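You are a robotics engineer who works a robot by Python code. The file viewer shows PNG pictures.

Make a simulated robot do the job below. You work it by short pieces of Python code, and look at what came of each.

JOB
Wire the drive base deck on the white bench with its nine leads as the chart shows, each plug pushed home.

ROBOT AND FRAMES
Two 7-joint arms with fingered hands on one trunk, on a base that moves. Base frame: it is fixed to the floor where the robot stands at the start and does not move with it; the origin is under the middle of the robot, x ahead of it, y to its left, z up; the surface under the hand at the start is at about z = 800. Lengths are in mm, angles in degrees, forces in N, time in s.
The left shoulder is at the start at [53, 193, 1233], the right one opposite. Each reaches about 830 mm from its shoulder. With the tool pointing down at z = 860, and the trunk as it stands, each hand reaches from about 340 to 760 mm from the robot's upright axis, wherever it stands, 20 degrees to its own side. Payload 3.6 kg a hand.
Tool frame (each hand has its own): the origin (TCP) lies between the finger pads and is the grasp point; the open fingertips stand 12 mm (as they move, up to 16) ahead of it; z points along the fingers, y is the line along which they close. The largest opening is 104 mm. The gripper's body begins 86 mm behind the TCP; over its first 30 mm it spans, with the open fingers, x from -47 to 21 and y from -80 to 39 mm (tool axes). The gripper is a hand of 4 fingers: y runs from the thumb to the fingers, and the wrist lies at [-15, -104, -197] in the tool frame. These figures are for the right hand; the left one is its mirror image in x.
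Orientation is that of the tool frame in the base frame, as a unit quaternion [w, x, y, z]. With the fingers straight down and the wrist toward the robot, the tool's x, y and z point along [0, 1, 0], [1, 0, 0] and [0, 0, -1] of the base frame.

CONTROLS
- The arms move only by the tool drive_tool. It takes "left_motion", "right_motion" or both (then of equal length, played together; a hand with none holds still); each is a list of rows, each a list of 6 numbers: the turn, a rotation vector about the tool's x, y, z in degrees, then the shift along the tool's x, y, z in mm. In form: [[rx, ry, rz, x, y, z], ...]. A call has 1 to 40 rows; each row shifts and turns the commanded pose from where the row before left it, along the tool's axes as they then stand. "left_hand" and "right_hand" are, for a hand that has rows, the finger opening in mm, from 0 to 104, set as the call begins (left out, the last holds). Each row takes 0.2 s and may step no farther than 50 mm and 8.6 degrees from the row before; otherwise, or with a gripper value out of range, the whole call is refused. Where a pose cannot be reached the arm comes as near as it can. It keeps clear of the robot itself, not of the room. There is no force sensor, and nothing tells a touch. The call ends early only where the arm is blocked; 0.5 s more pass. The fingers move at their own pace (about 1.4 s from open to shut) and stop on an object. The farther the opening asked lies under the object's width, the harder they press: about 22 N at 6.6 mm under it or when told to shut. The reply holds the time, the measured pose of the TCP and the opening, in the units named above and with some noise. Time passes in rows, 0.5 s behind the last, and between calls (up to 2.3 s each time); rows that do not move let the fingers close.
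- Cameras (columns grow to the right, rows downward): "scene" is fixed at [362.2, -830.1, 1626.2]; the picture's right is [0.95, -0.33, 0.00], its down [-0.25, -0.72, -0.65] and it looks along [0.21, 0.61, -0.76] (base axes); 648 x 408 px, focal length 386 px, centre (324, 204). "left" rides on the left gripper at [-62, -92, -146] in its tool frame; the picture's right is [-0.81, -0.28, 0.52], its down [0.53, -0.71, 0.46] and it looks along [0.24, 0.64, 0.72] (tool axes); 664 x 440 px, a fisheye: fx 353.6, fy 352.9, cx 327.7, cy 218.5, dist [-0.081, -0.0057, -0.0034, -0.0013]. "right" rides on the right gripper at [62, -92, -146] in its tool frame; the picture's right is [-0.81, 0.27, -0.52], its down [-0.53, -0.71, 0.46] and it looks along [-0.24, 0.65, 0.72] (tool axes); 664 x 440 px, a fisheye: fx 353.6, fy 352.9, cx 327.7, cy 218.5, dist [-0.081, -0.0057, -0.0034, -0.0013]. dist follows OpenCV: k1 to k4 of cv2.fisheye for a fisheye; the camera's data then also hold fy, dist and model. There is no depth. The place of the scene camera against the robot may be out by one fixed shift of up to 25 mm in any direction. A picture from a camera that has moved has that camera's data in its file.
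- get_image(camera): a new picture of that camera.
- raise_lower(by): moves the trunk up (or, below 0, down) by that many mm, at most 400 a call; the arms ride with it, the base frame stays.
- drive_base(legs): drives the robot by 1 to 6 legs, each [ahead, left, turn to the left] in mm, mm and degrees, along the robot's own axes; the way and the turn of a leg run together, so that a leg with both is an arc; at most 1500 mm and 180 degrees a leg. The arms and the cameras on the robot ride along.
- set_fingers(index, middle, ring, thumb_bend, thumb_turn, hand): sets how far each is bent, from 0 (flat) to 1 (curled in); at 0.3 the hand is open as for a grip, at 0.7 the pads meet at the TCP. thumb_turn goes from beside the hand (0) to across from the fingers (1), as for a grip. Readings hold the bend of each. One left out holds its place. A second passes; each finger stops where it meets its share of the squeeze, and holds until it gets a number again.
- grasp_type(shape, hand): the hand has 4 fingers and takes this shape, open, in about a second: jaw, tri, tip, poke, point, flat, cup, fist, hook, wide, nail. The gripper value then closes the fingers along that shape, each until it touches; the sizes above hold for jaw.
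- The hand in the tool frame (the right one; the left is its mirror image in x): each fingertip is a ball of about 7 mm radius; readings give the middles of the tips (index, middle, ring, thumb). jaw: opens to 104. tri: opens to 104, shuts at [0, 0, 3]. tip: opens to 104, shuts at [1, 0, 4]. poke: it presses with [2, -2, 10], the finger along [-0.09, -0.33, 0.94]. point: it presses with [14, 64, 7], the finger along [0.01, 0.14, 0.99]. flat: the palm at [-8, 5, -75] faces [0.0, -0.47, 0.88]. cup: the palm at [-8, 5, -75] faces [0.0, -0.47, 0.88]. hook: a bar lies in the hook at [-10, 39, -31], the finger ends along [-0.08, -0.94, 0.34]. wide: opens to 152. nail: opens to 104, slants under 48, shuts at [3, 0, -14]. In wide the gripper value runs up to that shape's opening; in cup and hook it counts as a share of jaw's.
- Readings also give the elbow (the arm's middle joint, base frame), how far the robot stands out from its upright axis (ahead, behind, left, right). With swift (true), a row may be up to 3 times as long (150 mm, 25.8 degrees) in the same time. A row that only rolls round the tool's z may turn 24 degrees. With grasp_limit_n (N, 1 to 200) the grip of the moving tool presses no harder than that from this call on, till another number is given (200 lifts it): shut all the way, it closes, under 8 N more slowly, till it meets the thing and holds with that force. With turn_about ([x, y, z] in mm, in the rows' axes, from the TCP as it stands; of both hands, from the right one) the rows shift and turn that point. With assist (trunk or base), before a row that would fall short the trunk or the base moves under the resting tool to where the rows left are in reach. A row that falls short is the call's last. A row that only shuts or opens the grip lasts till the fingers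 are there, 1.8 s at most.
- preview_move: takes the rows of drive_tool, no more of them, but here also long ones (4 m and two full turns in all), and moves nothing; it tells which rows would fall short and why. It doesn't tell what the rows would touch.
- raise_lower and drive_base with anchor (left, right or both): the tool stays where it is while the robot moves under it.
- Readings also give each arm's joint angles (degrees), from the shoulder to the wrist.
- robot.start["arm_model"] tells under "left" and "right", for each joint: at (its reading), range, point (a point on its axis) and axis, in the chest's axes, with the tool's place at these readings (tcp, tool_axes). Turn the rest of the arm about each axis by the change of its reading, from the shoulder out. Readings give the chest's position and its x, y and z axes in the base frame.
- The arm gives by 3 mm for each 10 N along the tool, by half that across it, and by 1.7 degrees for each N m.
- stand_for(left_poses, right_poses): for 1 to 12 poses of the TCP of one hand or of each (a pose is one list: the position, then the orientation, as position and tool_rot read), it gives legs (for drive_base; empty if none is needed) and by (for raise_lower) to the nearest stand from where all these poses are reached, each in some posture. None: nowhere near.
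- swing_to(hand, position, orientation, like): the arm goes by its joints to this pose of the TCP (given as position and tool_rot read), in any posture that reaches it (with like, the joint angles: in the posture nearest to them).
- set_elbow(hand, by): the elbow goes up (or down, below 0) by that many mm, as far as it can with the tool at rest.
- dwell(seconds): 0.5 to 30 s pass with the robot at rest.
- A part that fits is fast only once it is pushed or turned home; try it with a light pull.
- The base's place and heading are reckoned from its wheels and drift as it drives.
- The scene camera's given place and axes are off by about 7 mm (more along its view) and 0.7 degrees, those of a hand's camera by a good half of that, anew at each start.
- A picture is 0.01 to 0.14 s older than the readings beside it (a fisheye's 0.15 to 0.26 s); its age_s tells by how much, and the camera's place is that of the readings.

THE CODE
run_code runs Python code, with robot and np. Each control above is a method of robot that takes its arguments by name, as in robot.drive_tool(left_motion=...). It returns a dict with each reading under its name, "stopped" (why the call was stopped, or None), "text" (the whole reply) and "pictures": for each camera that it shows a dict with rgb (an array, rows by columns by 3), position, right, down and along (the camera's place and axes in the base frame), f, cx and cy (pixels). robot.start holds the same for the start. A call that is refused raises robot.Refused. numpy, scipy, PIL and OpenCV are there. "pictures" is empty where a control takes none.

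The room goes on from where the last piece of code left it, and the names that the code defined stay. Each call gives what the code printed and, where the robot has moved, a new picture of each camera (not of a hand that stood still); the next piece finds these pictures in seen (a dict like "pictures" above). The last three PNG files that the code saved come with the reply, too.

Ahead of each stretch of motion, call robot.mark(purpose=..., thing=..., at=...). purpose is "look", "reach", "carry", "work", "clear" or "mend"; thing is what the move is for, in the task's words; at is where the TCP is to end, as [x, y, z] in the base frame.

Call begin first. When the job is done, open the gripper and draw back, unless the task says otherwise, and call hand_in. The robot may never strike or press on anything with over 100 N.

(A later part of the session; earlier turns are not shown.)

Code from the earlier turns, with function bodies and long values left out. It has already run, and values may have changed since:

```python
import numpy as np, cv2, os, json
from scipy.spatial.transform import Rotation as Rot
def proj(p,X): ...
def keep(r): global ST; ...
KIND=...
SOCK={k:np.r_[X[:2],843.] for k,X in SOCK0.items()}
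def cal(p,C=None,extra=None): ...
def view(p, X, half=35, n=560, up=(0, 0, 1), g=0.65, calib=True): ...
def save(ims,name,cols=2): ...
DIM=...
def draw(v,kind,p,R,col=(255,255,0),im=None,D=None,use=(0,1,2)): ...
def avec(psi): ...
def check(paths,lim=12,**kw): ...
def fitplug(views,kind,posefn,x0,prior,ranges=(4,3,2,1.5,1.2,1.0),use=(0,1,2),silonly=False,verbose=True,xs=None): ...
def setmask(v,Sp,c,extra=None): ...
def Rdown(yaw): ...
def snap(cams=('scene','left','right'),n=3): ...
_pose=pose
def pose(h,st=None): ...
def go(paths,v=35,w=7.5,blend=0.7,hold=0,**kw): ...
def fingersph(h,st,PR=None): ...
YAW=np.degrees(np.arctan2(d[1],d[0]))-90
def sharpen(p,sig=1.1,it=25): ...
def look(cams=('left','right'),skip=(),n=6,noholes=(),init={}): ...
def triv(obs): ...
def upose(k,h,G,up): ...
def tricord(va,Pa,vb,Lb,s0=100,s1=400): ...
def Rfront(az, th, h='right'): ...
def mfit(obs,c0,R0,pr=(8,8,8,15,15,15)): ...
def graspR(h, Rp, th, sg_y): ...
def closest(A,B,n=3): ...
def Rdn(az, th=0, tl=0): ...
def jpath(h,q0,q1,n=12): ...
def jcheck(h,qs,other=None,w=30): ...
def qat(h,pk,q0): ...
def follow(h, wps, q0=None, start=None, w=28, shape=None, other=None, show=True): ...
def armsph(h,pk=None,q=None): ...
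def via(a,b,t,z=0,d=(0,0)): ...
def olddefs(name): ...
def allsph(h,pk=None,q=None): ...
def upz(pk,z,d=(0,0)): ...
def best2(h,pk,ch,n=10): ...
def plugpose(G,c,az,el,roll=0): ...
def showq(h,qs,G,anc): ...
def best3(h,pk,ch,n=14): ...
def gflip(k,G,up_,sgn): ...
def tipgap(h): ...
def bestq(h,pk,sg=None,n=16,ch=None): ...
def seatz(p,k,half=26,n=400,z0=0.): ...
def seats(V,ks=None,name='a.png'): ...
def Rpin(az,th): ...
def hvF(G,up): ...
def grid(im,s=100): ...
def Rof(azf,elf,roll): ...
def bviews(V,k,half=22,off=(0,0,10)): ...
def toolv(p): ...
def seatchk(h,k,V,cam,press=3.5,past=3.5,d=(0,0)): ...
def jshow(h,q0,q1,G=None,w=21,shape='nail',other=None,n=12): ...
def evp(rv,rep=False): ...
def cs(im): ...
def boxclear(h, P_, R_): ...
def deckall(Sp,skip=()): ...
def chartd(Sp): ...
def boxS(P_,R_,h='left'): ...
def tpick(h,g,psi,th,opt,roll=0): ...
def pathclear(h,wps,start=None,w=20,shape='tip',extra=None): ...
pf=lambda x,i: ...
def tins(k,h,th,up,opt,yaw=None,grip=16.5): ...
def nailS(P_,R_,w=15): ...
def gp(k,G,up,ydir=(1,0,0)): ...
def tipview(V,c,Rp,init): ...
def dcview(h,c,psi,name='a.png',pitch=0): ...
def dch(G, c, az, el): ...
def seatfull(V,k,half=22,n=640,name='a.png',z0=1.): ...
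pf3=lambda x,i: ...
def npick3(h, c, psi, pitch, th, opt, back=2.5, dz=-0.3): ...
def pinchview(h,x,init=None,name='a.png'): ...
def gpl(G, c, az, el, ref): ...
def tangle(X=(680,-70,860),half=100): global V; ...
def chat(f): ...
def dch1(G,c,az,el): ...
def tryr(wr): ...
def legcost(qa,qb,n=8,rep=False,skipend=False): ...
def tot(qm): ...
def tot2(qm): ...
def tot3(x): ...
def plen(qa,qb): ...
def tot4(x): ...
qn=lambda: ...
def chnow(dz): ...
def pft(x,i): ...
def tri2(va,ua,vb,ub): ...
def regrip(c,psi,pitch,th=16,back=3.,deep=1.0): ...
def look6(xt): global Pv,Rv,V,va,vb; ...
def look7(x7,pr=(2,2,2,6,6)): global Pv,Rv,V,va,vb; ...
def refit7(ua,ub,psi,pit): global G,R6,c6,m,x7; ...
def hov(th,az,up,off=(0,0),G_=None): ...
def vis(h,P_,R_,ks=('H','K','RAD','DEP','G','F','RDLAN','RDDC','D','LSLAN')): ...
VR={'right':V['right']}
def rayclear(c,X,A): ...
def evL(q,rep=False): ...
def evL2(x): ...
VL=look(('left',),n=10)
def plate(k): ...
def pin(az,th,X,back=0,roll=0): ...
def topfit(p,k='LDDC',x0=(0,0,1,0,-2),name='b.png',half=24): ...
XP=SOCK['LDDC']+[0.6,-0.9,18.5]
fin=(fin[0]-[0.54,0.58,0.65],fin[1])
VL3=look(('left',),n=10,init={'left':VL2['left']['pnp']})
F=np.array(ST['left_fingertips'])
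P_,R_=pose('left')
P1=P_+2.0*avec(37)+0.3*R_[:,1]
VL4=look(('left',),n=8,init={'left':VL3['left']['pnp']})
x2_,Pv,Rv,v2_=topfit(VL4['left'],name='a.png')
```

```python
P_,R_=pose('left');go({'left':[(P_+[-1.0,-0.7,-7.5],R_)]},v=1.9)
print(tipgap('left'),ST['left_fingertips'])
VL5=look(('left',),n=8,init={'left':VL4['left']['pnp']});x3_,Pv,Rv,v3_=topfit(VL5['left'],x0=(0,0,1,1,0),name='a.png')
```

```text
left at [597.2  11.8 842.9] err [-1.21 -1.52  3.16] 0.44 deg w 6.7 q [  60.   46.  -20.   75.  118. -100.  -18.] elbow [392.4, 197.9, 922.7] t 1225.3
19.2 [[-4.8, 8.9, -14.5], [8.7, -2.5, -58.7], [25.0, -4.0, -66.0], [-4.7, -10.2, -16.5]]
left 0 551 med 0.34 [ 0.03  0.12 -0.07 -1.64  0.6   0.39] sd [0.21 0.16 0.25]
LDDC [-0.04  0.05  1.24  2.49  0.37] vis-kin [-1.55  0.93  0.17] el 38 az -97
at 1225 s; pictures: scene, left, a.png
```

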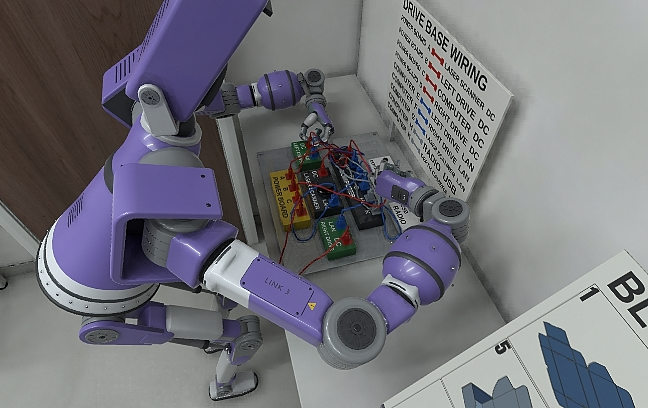

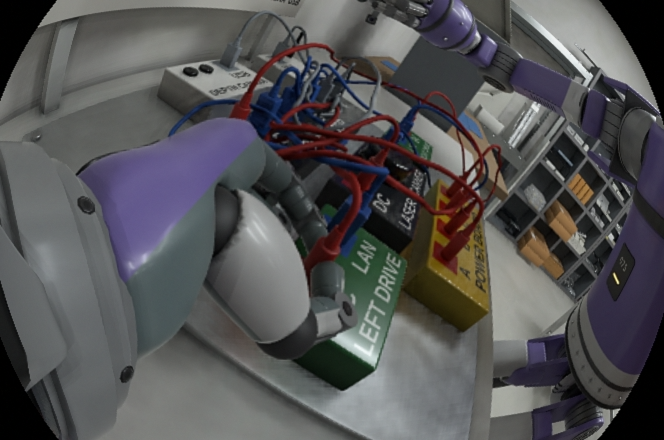

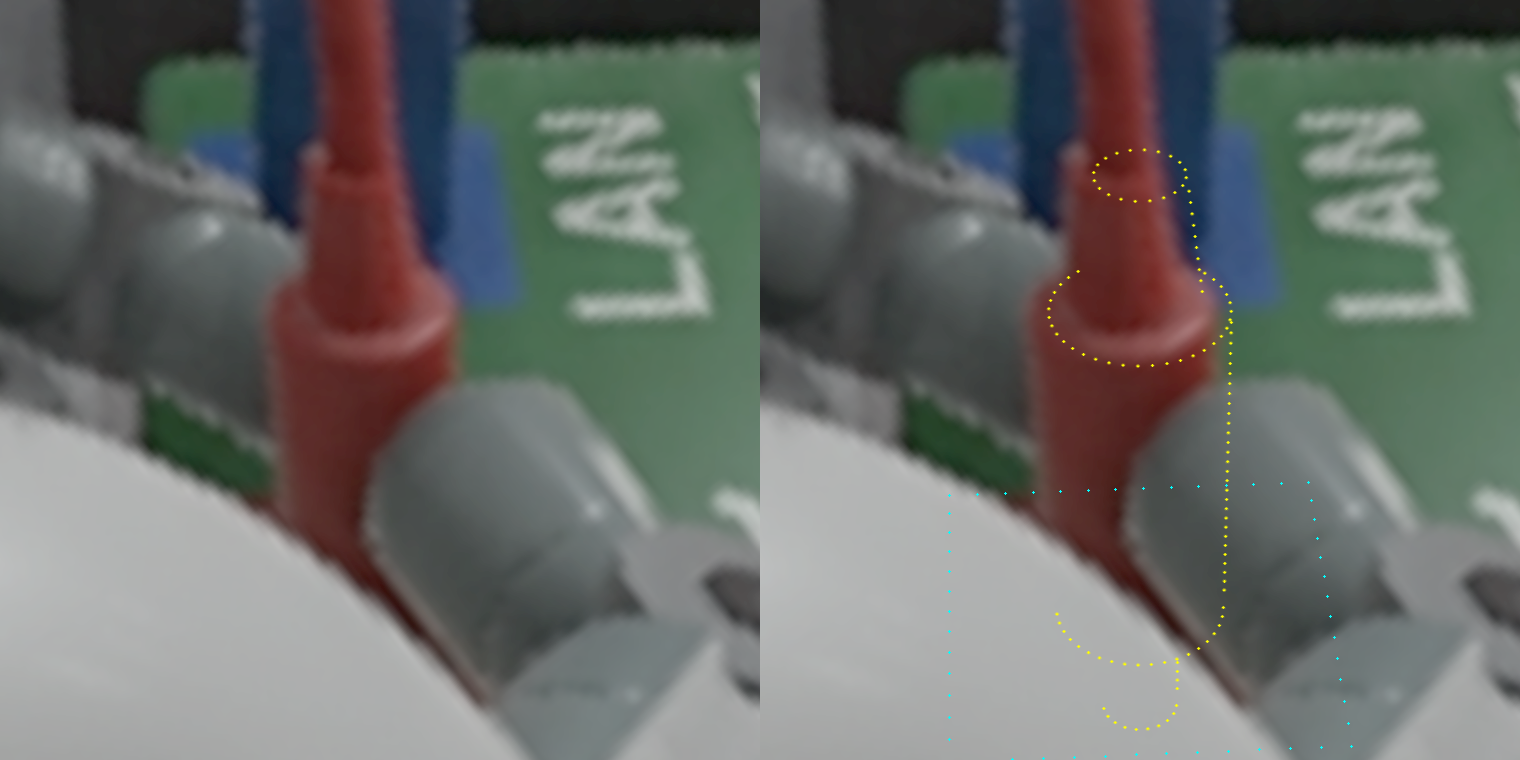

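```python
P_,R_=pose('left');go({'left':[(P_+[-0.3,0,-3],R_)]},v=1.6)
print(tipgap('left'),ST['left_fingertips'])
VL6=look(('left',),n=8,init={'left':VL5['left']['pnp']});x4_,Pv,Rv,v4_=topfit(VL6['left'],x0=(0,0,1,1,0),name='c.png')
P_,R_=pose('left');zm=ST['left_position'][2];go({'left':[(np.r_[P_[:2],zm+4],R_)]},v=3.5,hold=1)
print(tipgap('left'),ST['left_fingertips'])
VL7=look(('left',),n=8,init={'left':VL6['left']['pnp']});x5_,Pv,Rv,v5_=topfit(VL7['left'],x0=(0,0,1,1,0),name='c.png')
save([draw(v,'DC',SOCK['LDDC']+[0,0,13],Rdown(YAW),use=(0,))[60:660,80:680] for v in (v3_,v4_,v5_)],'a.png',3)
```

```text
left at [596.9  11.7 841.7] err [-1.21 -1.62  4.96] 0.50 deg w 6.9 q [  60.   46.  -20.   75.  118. -100.  -18.] elbow [389.1, 200.0, 924.6] t 1226.2
19.4 [[-4.8, 8.9, -14.5], [8.7, -2.5, -58.7], [25.0, -4.0, -66.0], [-4.7, -10.3, -17.2]]
left 0 550 med 0.34 [ 0.01  0.02  0.03 -1.73  0.22  0.42] sd [0.21 0.17 0.25]
LDDC [-0.06  0.08  1.22  2.23  0.2 ] vis-kin [-1.35  0.99  0.5 ] el 38 az -96
left at [596.6  11.1 843.4] err [-1.51 -2.22 -2.3 ] 0.24 deg w 7.1 q [  60.   46.  -20.   76.  118. -100.  -17.] elbow [389.1, 200.0, 924.6] t 1227.5
19.4 [[-4.1, 8.5, -14.4], [9.0, -2.6, -58.8], [25.0, -4.0, -66.0], [-3.2, -10.7, -16.9]]
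left 0 531 med 0.32 [ 0.05 -0.07 -0.04 -1.74  0.48  0.96] sd [0.21 0.16 0.26]
LDDC [-0.1   0.1   1.09  1.09  2.72] vis-kin [-1.87  1.77  0.75] el 38 az -96
at 1228 s; pictures: scene, c.png, a.png
```

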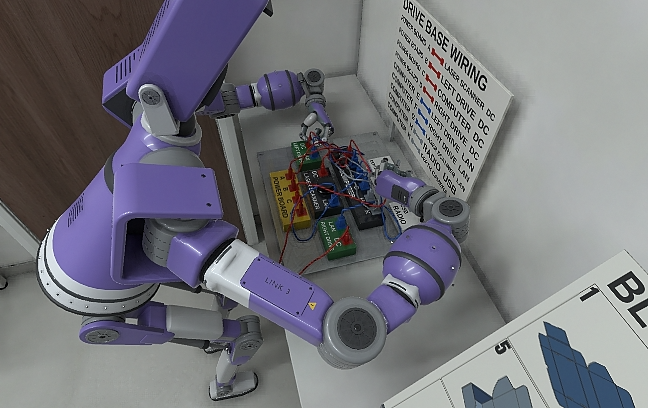

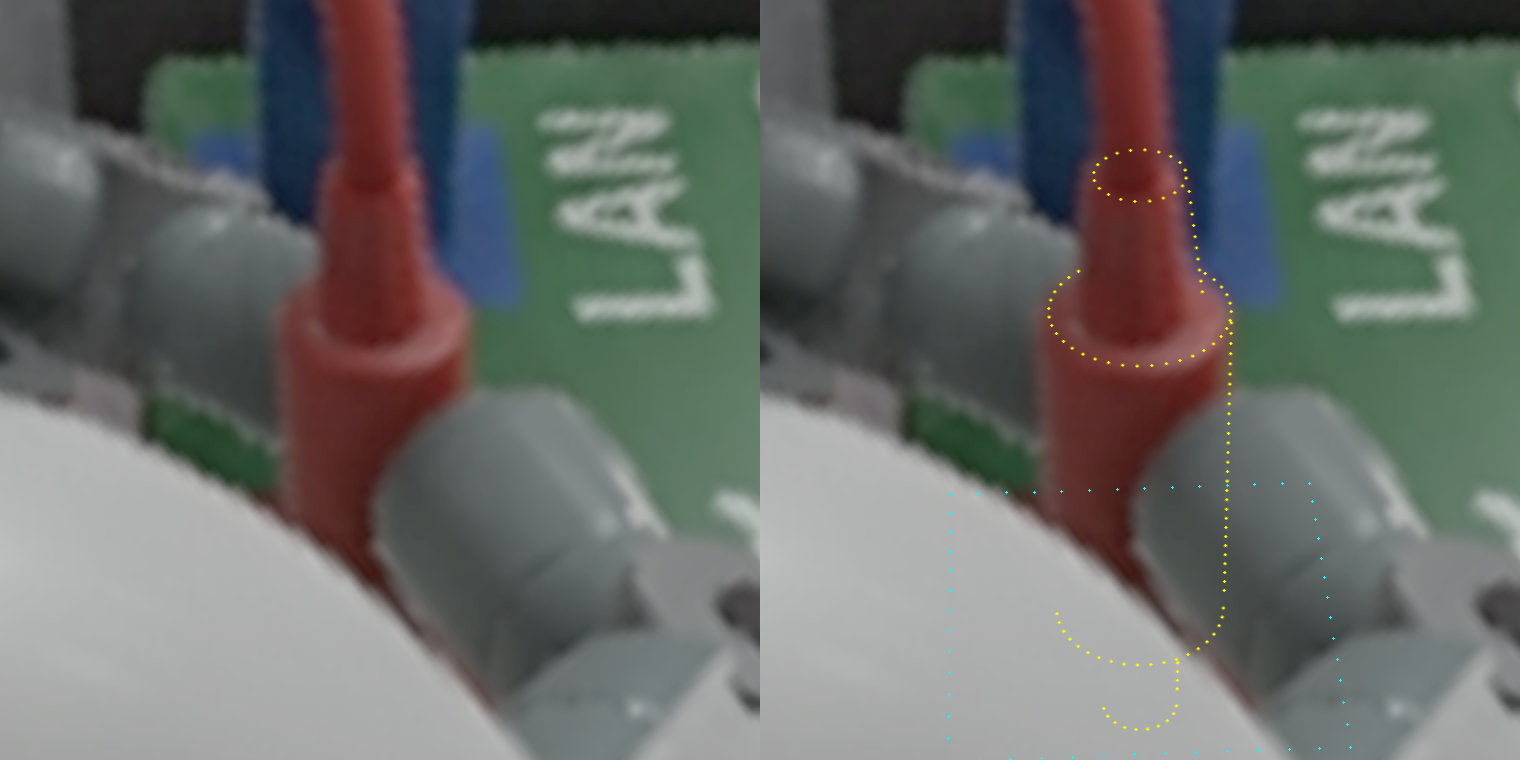

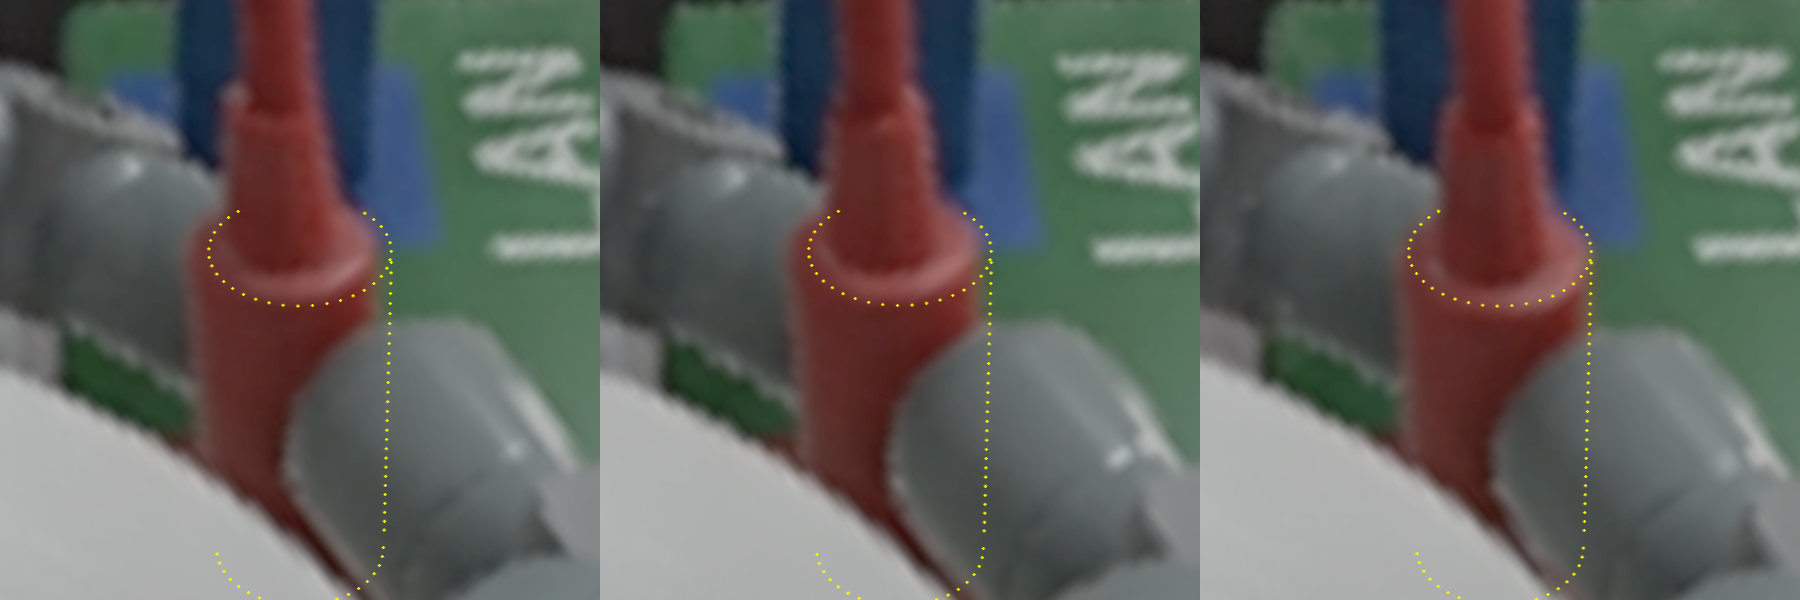

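```python
P_,R_=pose('left');out=(P_-48*R_[:,2]+[0,0,8],R_)
robot.mark(purpose='clear',thing='red plug in LEFT DRIVE DC',at=[float(x) for x in out[0]])
go({'left':[(P_+[-0.5,-1,-1],R_)]},v=2,hold=1,left_hand=24)
if check({'left':[(P_-20*R_[:,2],R_),out]},lim=30,v=12) or True:
    go({'left':[(P_-20*R_[:,2],R_),out]},v=12)
VL8=look(('left',),n=10,init={'left':VL7['left']['pnp']});x6_,Pv,Rv,v6_=topfit(VL8['left'],name='b.png')
seats(VL8,['LDLAN','LSDC','CDC','E','F','G','A','B','C','D','LSLAN'])
```

```text
left at [598.   10.8 844.1] err [ 0.39 -1.52 -0.6 ] 0.36 deg w 24.4 q [  60.   46.  -20.   75.  118. -100.  -17.] elbow [392.2, 201.5, 922.1] t 1229.3
left max err 0.2 q end [  71.   44.  -22.   64.  117. -107.  -18.] elbow [429. 192. 944.] wrist [715. 232. 952.]
  clear {'left': 114, 'door': 41, 'back': 140, 'chart': 124, 'poster': 722, 'bench': 25, 'deck': 2} q6 max 107 worst elbow y 246
rows 7 between arms 272
left at [631.7  39.6 873. ] err [-0.57  0.54 -2.49] 0.10 deg w 24.4 q [  71.   44.  -22.   63.  117. -108.  -18.] elbow [426.9, 192.8, 941.2] t 1231.1
left 0 511 med 0.30 [-0.03  0.01 -0.03 -2.07 -0.42  1.32] sd [0.3  0.19 0.33]
LDDC [0.05 0.2  1.72 1.05 1.57] vis-kin [-2.65 -0.41  1.62] el 39 az -107
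A left [ 0.14 -0.07 -0.14] dist 334 el 27
B left [-0.23  0.1   3.42] dist 370 el 24
C left [ 0.07 -0.03  0.94] dist 408 el 22
D left [-0.08  0.04 -1.35] dist 447 el 20
LSLAN left [-0.08  0.02  2.96] dist 421 el 21
at 1231 s; pictures: scene, left, b.png, a.png
```

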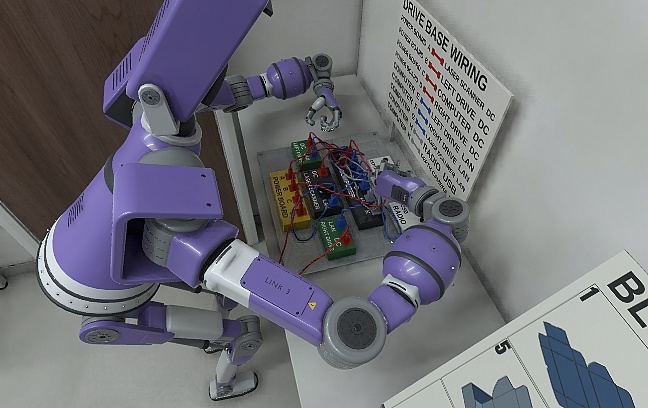

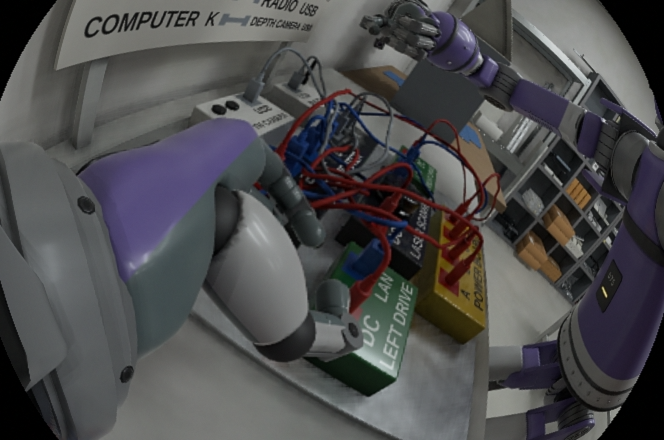

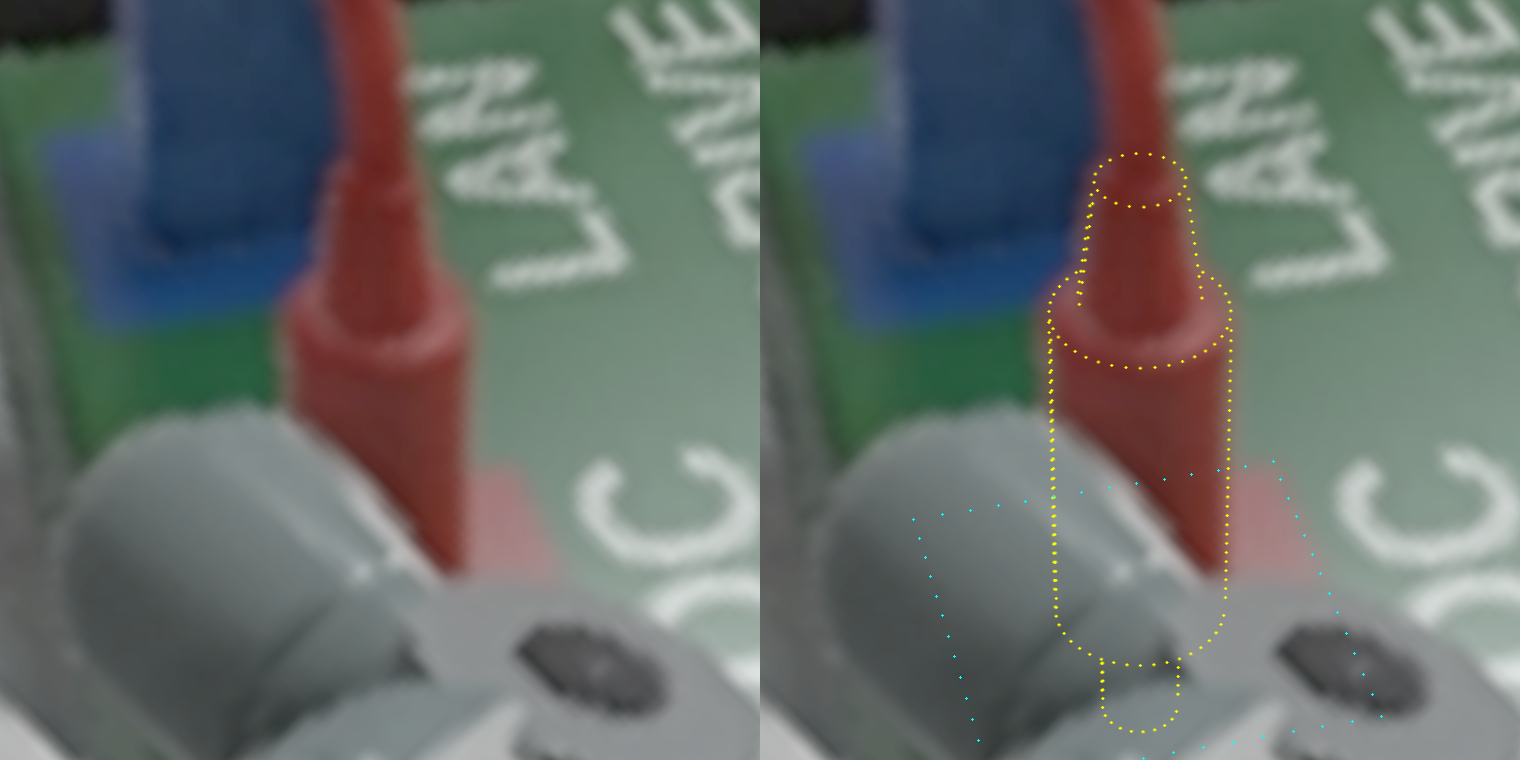

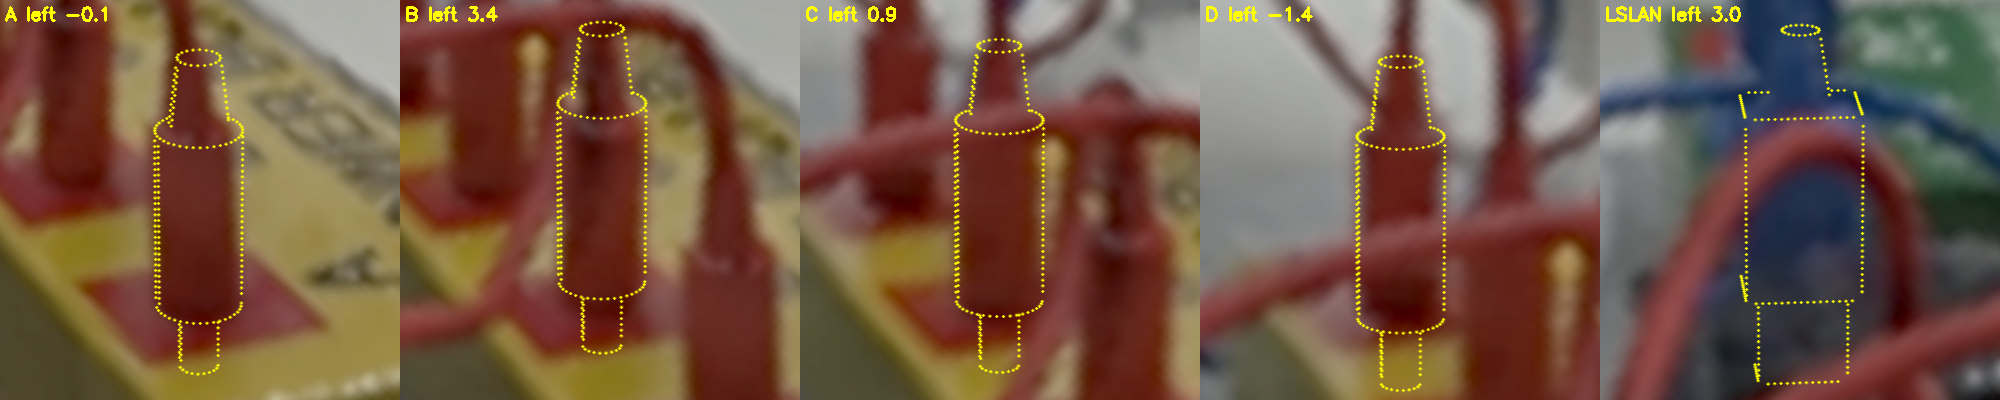

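```python
def ov(p,k,z=.5,half=24,n=640,off=17):
    q_=cal(sharpen(p,1.,12) if p['cam']=='right' else p,extra=p['pnp']);v=view(q_,SOCK[k]+[0,0,off],half,n,calib=False,g=.6);im=draw(v,KIND[k],SOCK[k]+[0,0,12.5+z],Rdown(YAW),use=(0,)).copy()
    for u in proj(v,plate(k)): cv2.circle(im,(int(round(u[0])),int(round(u[1]))),1,(0,255,255),-1)
    cv2.putText(im,k,(5,22),0,.7,(255,255,0),2);return im,v['rgb']
o=[ov(VL8['left'],'LDLAN'),ov(VL2['left'],'LDLAN'),ov(VL8['left'],'B')]
save([a for a,b in o]+[b for a,b in o],'a.png',3)
o=[ov(VR['right'],'LSLAN'),ov(VL['left'],'F'),ov(VL['left'],'CDC')]
save([a for a,b in o]+[b for a,b in o],'b.png',3)
for W in (VL8,VL2): topfit(W['left'],'LDLAN',x0=(0,0,1,0,0),name='c.png')
```

```text
LDLAN [ 0.02 -0.04  1.94  0.02  3.14] vis-kin [-2.65 -0.41  1.62] el 32 az -104
LDLAN [-0.14  0.06  1.59 -0.    2.58] vis-kin [0.42 1.78 0.63] el 31 az -102
at 1231 s; pictures: a.png, b.png, c.png
```

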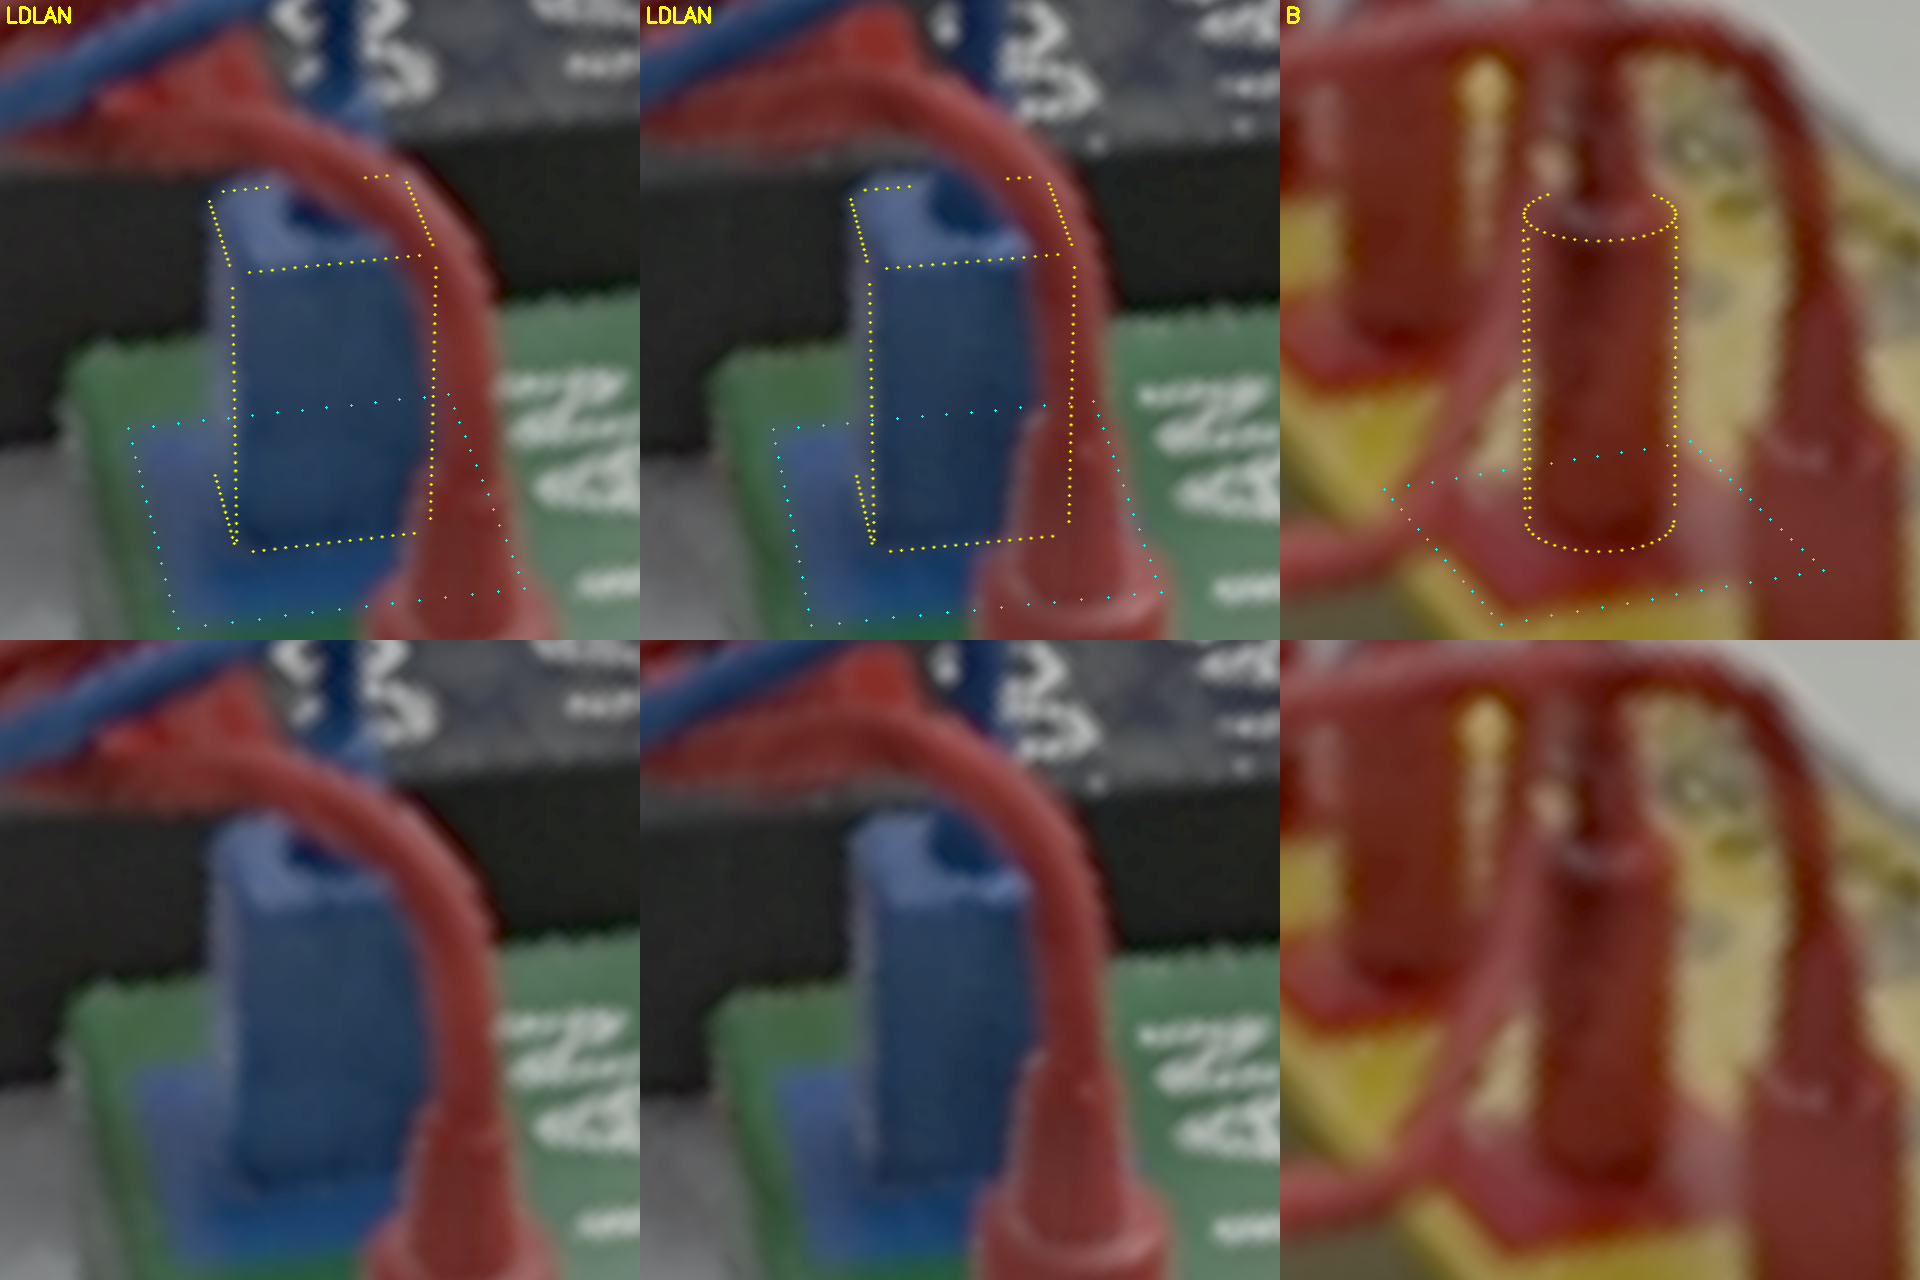

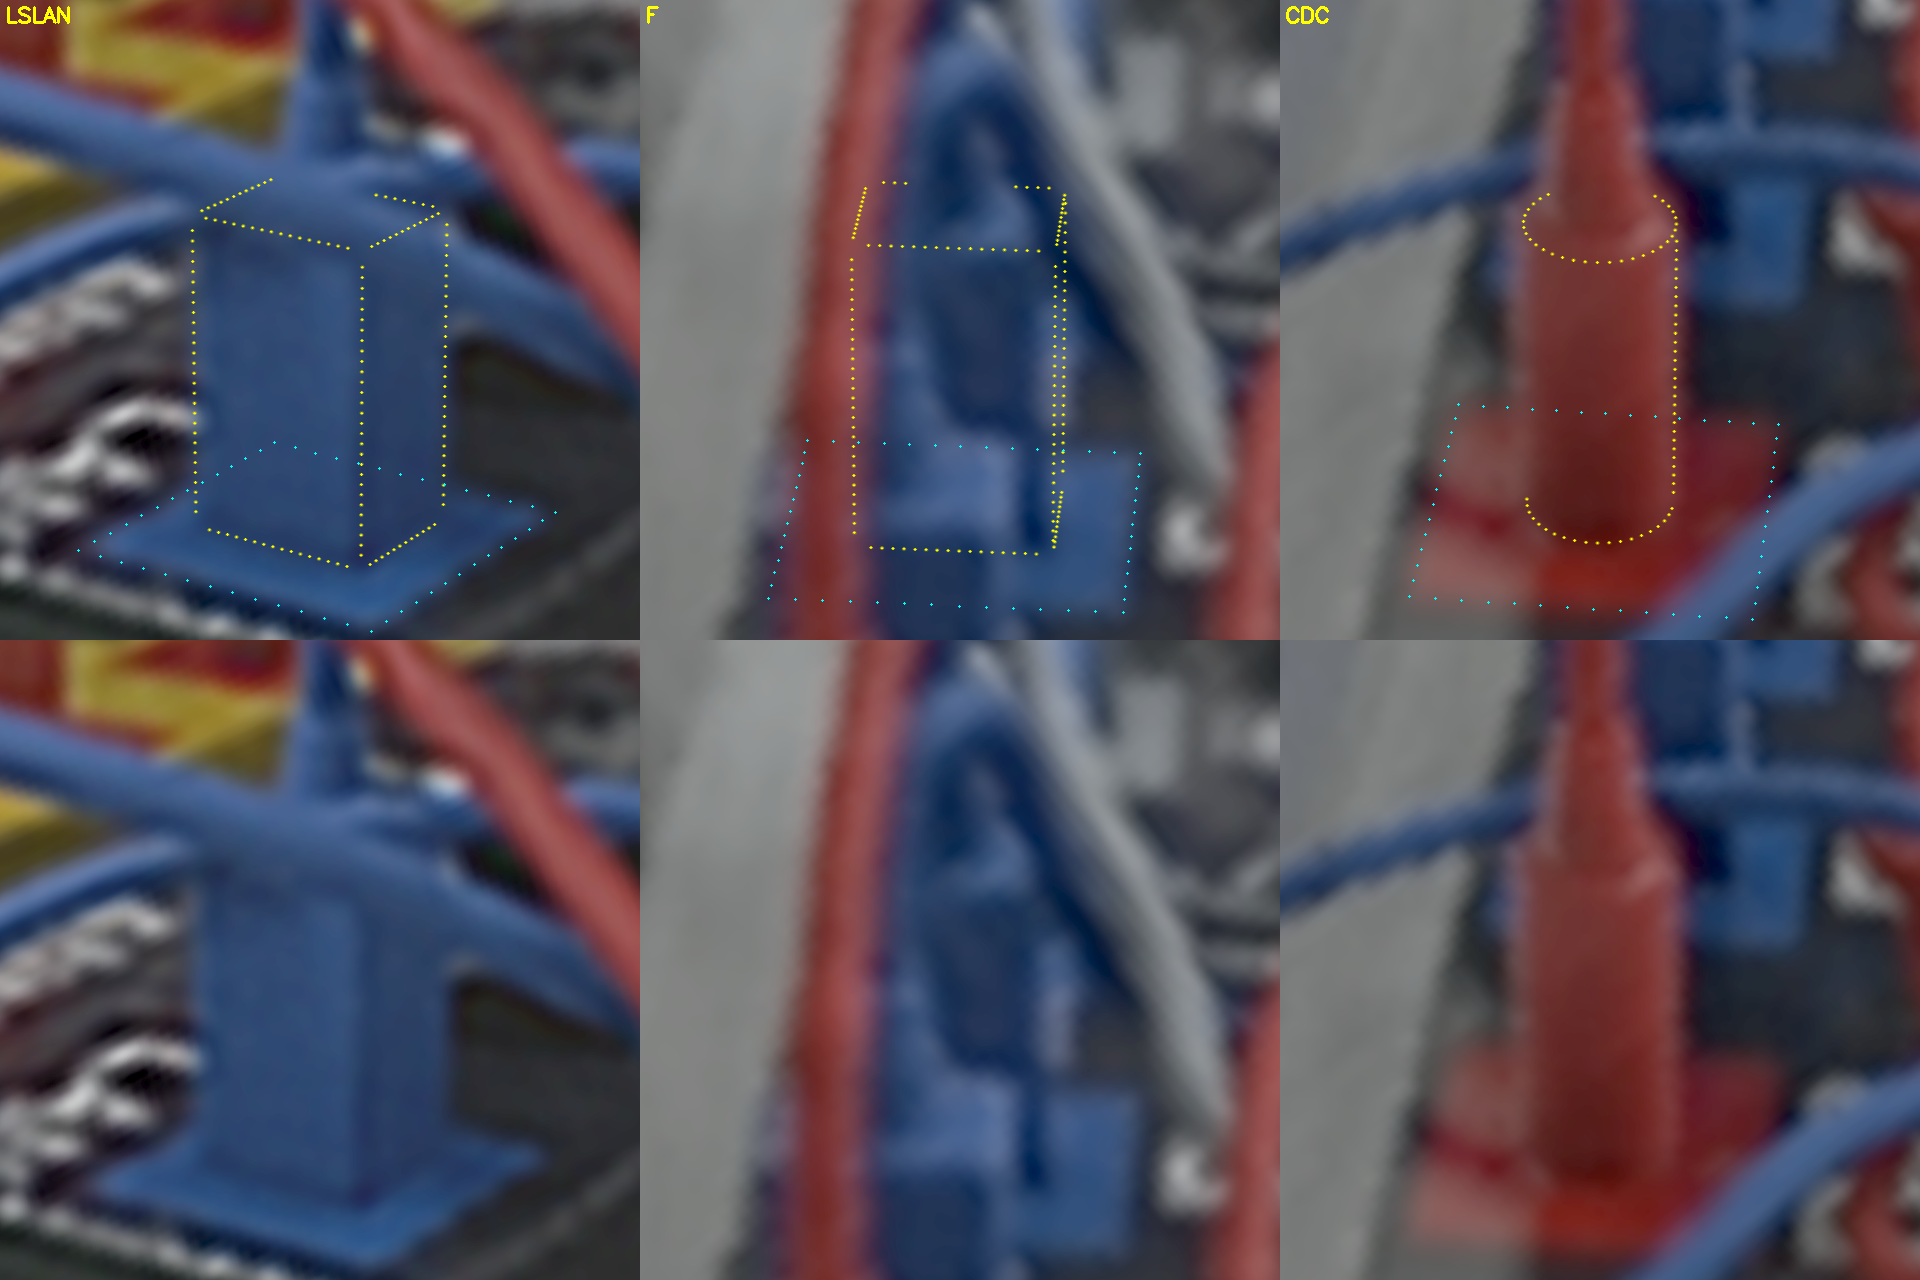

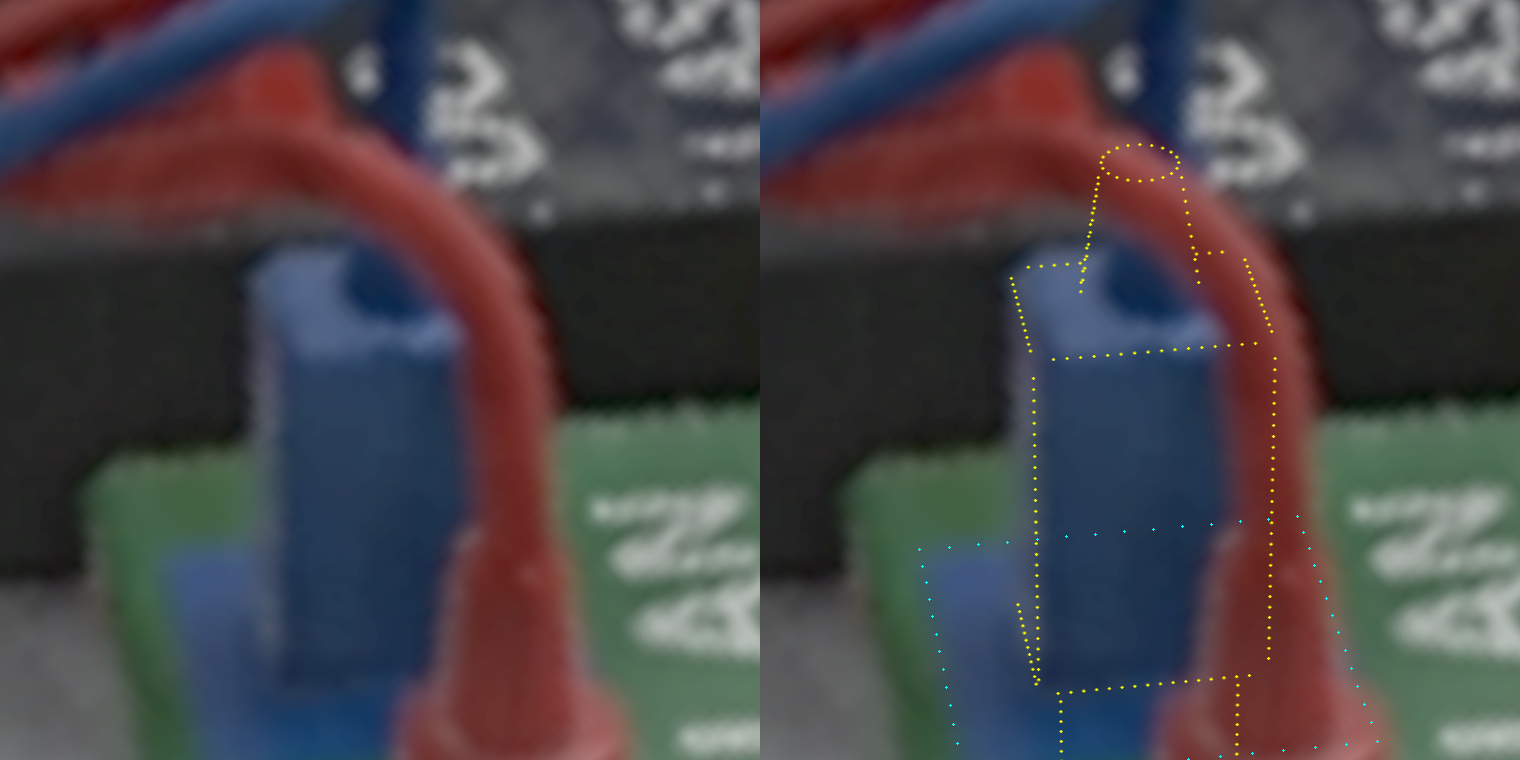

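```python
Pl,Rl=pose('left');Pr,Rr=pose('right')
for dl,dr in (([35,10,110],[0,25,60]),([45,0,110],[5,35,65])):
    fl,fr=(Pl+dl,Rl),(Pr+dr,Rr);ok=check({'left':[fl],'right':[fr]},lim=33,v=20);print(ok)
    if ok: break
```

```text
left max err 0.3 q end [  90.   44.  -27.   57.  121. -113.   -8.] elbow [ 472.  190. 1003.] wrist [ 750.  242. 1062.]
  clear {'left': 106, 'door': 48, 'back': 105, 'chart': 92, 'poster': 748, 'bench': 45, 'deck': 35} q6 max 113 worst elbow y 233
right max err 0.2 q end [106.  47. -68.  89. -29.  65.  23.] elbow [ 484. -613. 1052.] wrist [ 725. -458. 1094.]
  clear {'left': 647, 'door': 626, 'back': 92, 'chart': 67, 'poster': 40, 'bench': 118, 'deck': 76} q6 max 67 worst elbow y -626
rows 8 between arms 261
True
at 1231 s; pictures: scene
```

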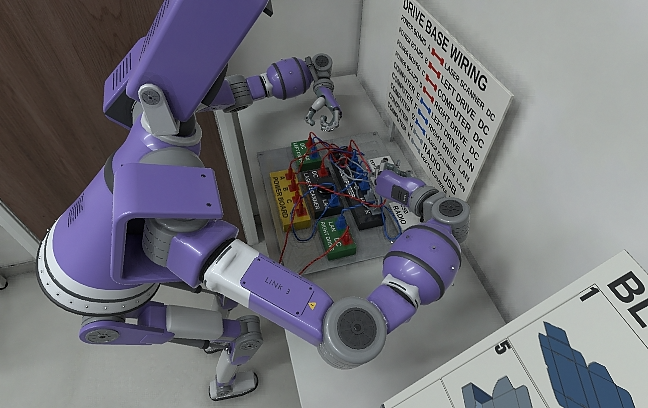

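```python
fl=(Pl+[35,15,125],pin(-141,40,XP)[1]);fr=(Pr+[0,25,80],Rr)
if check({'left':[fl],'right':[fr]},lim=33,v=22):
    robot.mark(purpose='clear',thing='both hands up and clear of the wired deck',at=[float(x) for x in fl[0]])
    go({'left':[fl],'right':[fr]},v=22,left_hand=46,right_hand=46)
    VF=look(n=8);S2=snap(('scene',),6)['scene']
    X=np.array([650,-150,850.])
    save([view(cal(S2),X,240,960,calib=False,g=.7)['rgb'],view(cal(VF['left'],extra=VF['left']['pnp']),X,200,960,calib=False,g=.6)['rgb']],'b.png')
    seats(VF)
```

```text
left max err 0.0 q end [  89.   47.  -22.   68.  114. -110.   -8.] elbow [ 460.  203. 1007.] wrist [ 726.  236. 1116.]
  clear {'left': 106, 'door': 38, 'back': 129, 'chart': 100, 'poster': 748, 'bench': 45, 'deck': 35} q6 max 110 worst elbow y 244
right max err 0.3 q end [108.  47. -68.  89. -28.  65.  26.] elbow [ 486. -613. 1061.] wrist [ 725. -458. 1114.]
  clear {'left': 647, 'door': 626, 'back': 92, 'chart': 67, 'poster': 40, 'bench': 118, 'deck': 76} q6 max 67 worst elbow y -626
rows 8 between arms 266
left at [666.1  52.5 999.7] err [-1.17 -1.56 -0.79] 0.30 deg w 46.0 q [  92.   51.  -30.   68.  120. -106.  -10.] elbow [453.3, 215.1, 1022.5] t 1233.2
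right at [ 720.3 -244.  1052.5] err [-0.05 -0.85  0.32] 0.22 deg w 46.0 q [108.  47. -67.  89. -29.  65.  26.] elbow [486.4, -613.8, 1057.3] t 1233.2
left 0 491 med 0.33 [-0.12  0.04  0.02 -2.02  0.7  -0.12] sd [0.54 0.4  0.79]
right 0 442 med 0.47 [ 0.15  0.23  0.44 -0.25  6.42  1.17] sd [0.41 0.3  0.54]
A left [ 0.28 -0.17  2.48] dist 422 el 45
B left [ 0.   -0.    0.89] dist 451 el 41
C left [-0.06  0.03  0.07] dist 482 el 38
D left [-0.   -0.01 -0.34] dist 515 el 35
LSDC left [-0.39  0.08  2.1 ] dist 409 el 47
LSLAN left [-0.21  0.05 -0.73] dist 491 el 37
RDDC left [ 0.11 -0.02  5.99] dist 593 el 30
RDLAN left [ 0.02 -0.    0.45] dist 553 el 33
CDC right [0.27 0.02 1.6 ] dist 419 el 26
DEP right [ 0.03  0.01 -0.61] dist 321 el 35
E right [ 0.1  -0.01 -0.3 ] dist 381 el 29
F right [0.35 0.04 0.38] dist 344 el 32
G right [-0.38 -0.05  0.19] dist 308 el 37
H right [-0.    0.03 -0.74] dist 275 el 42
LDDC right [0.07 0.02 1.75] dist 502 el 21
LDLAN right [-0.28 -0.1  -1.68] dist 461 el 23
LSDC right [-0.27 -0.11  1.36] dist 397 el 28
at 1233 s; pictures: scene, right, left, b.png, a.png
```

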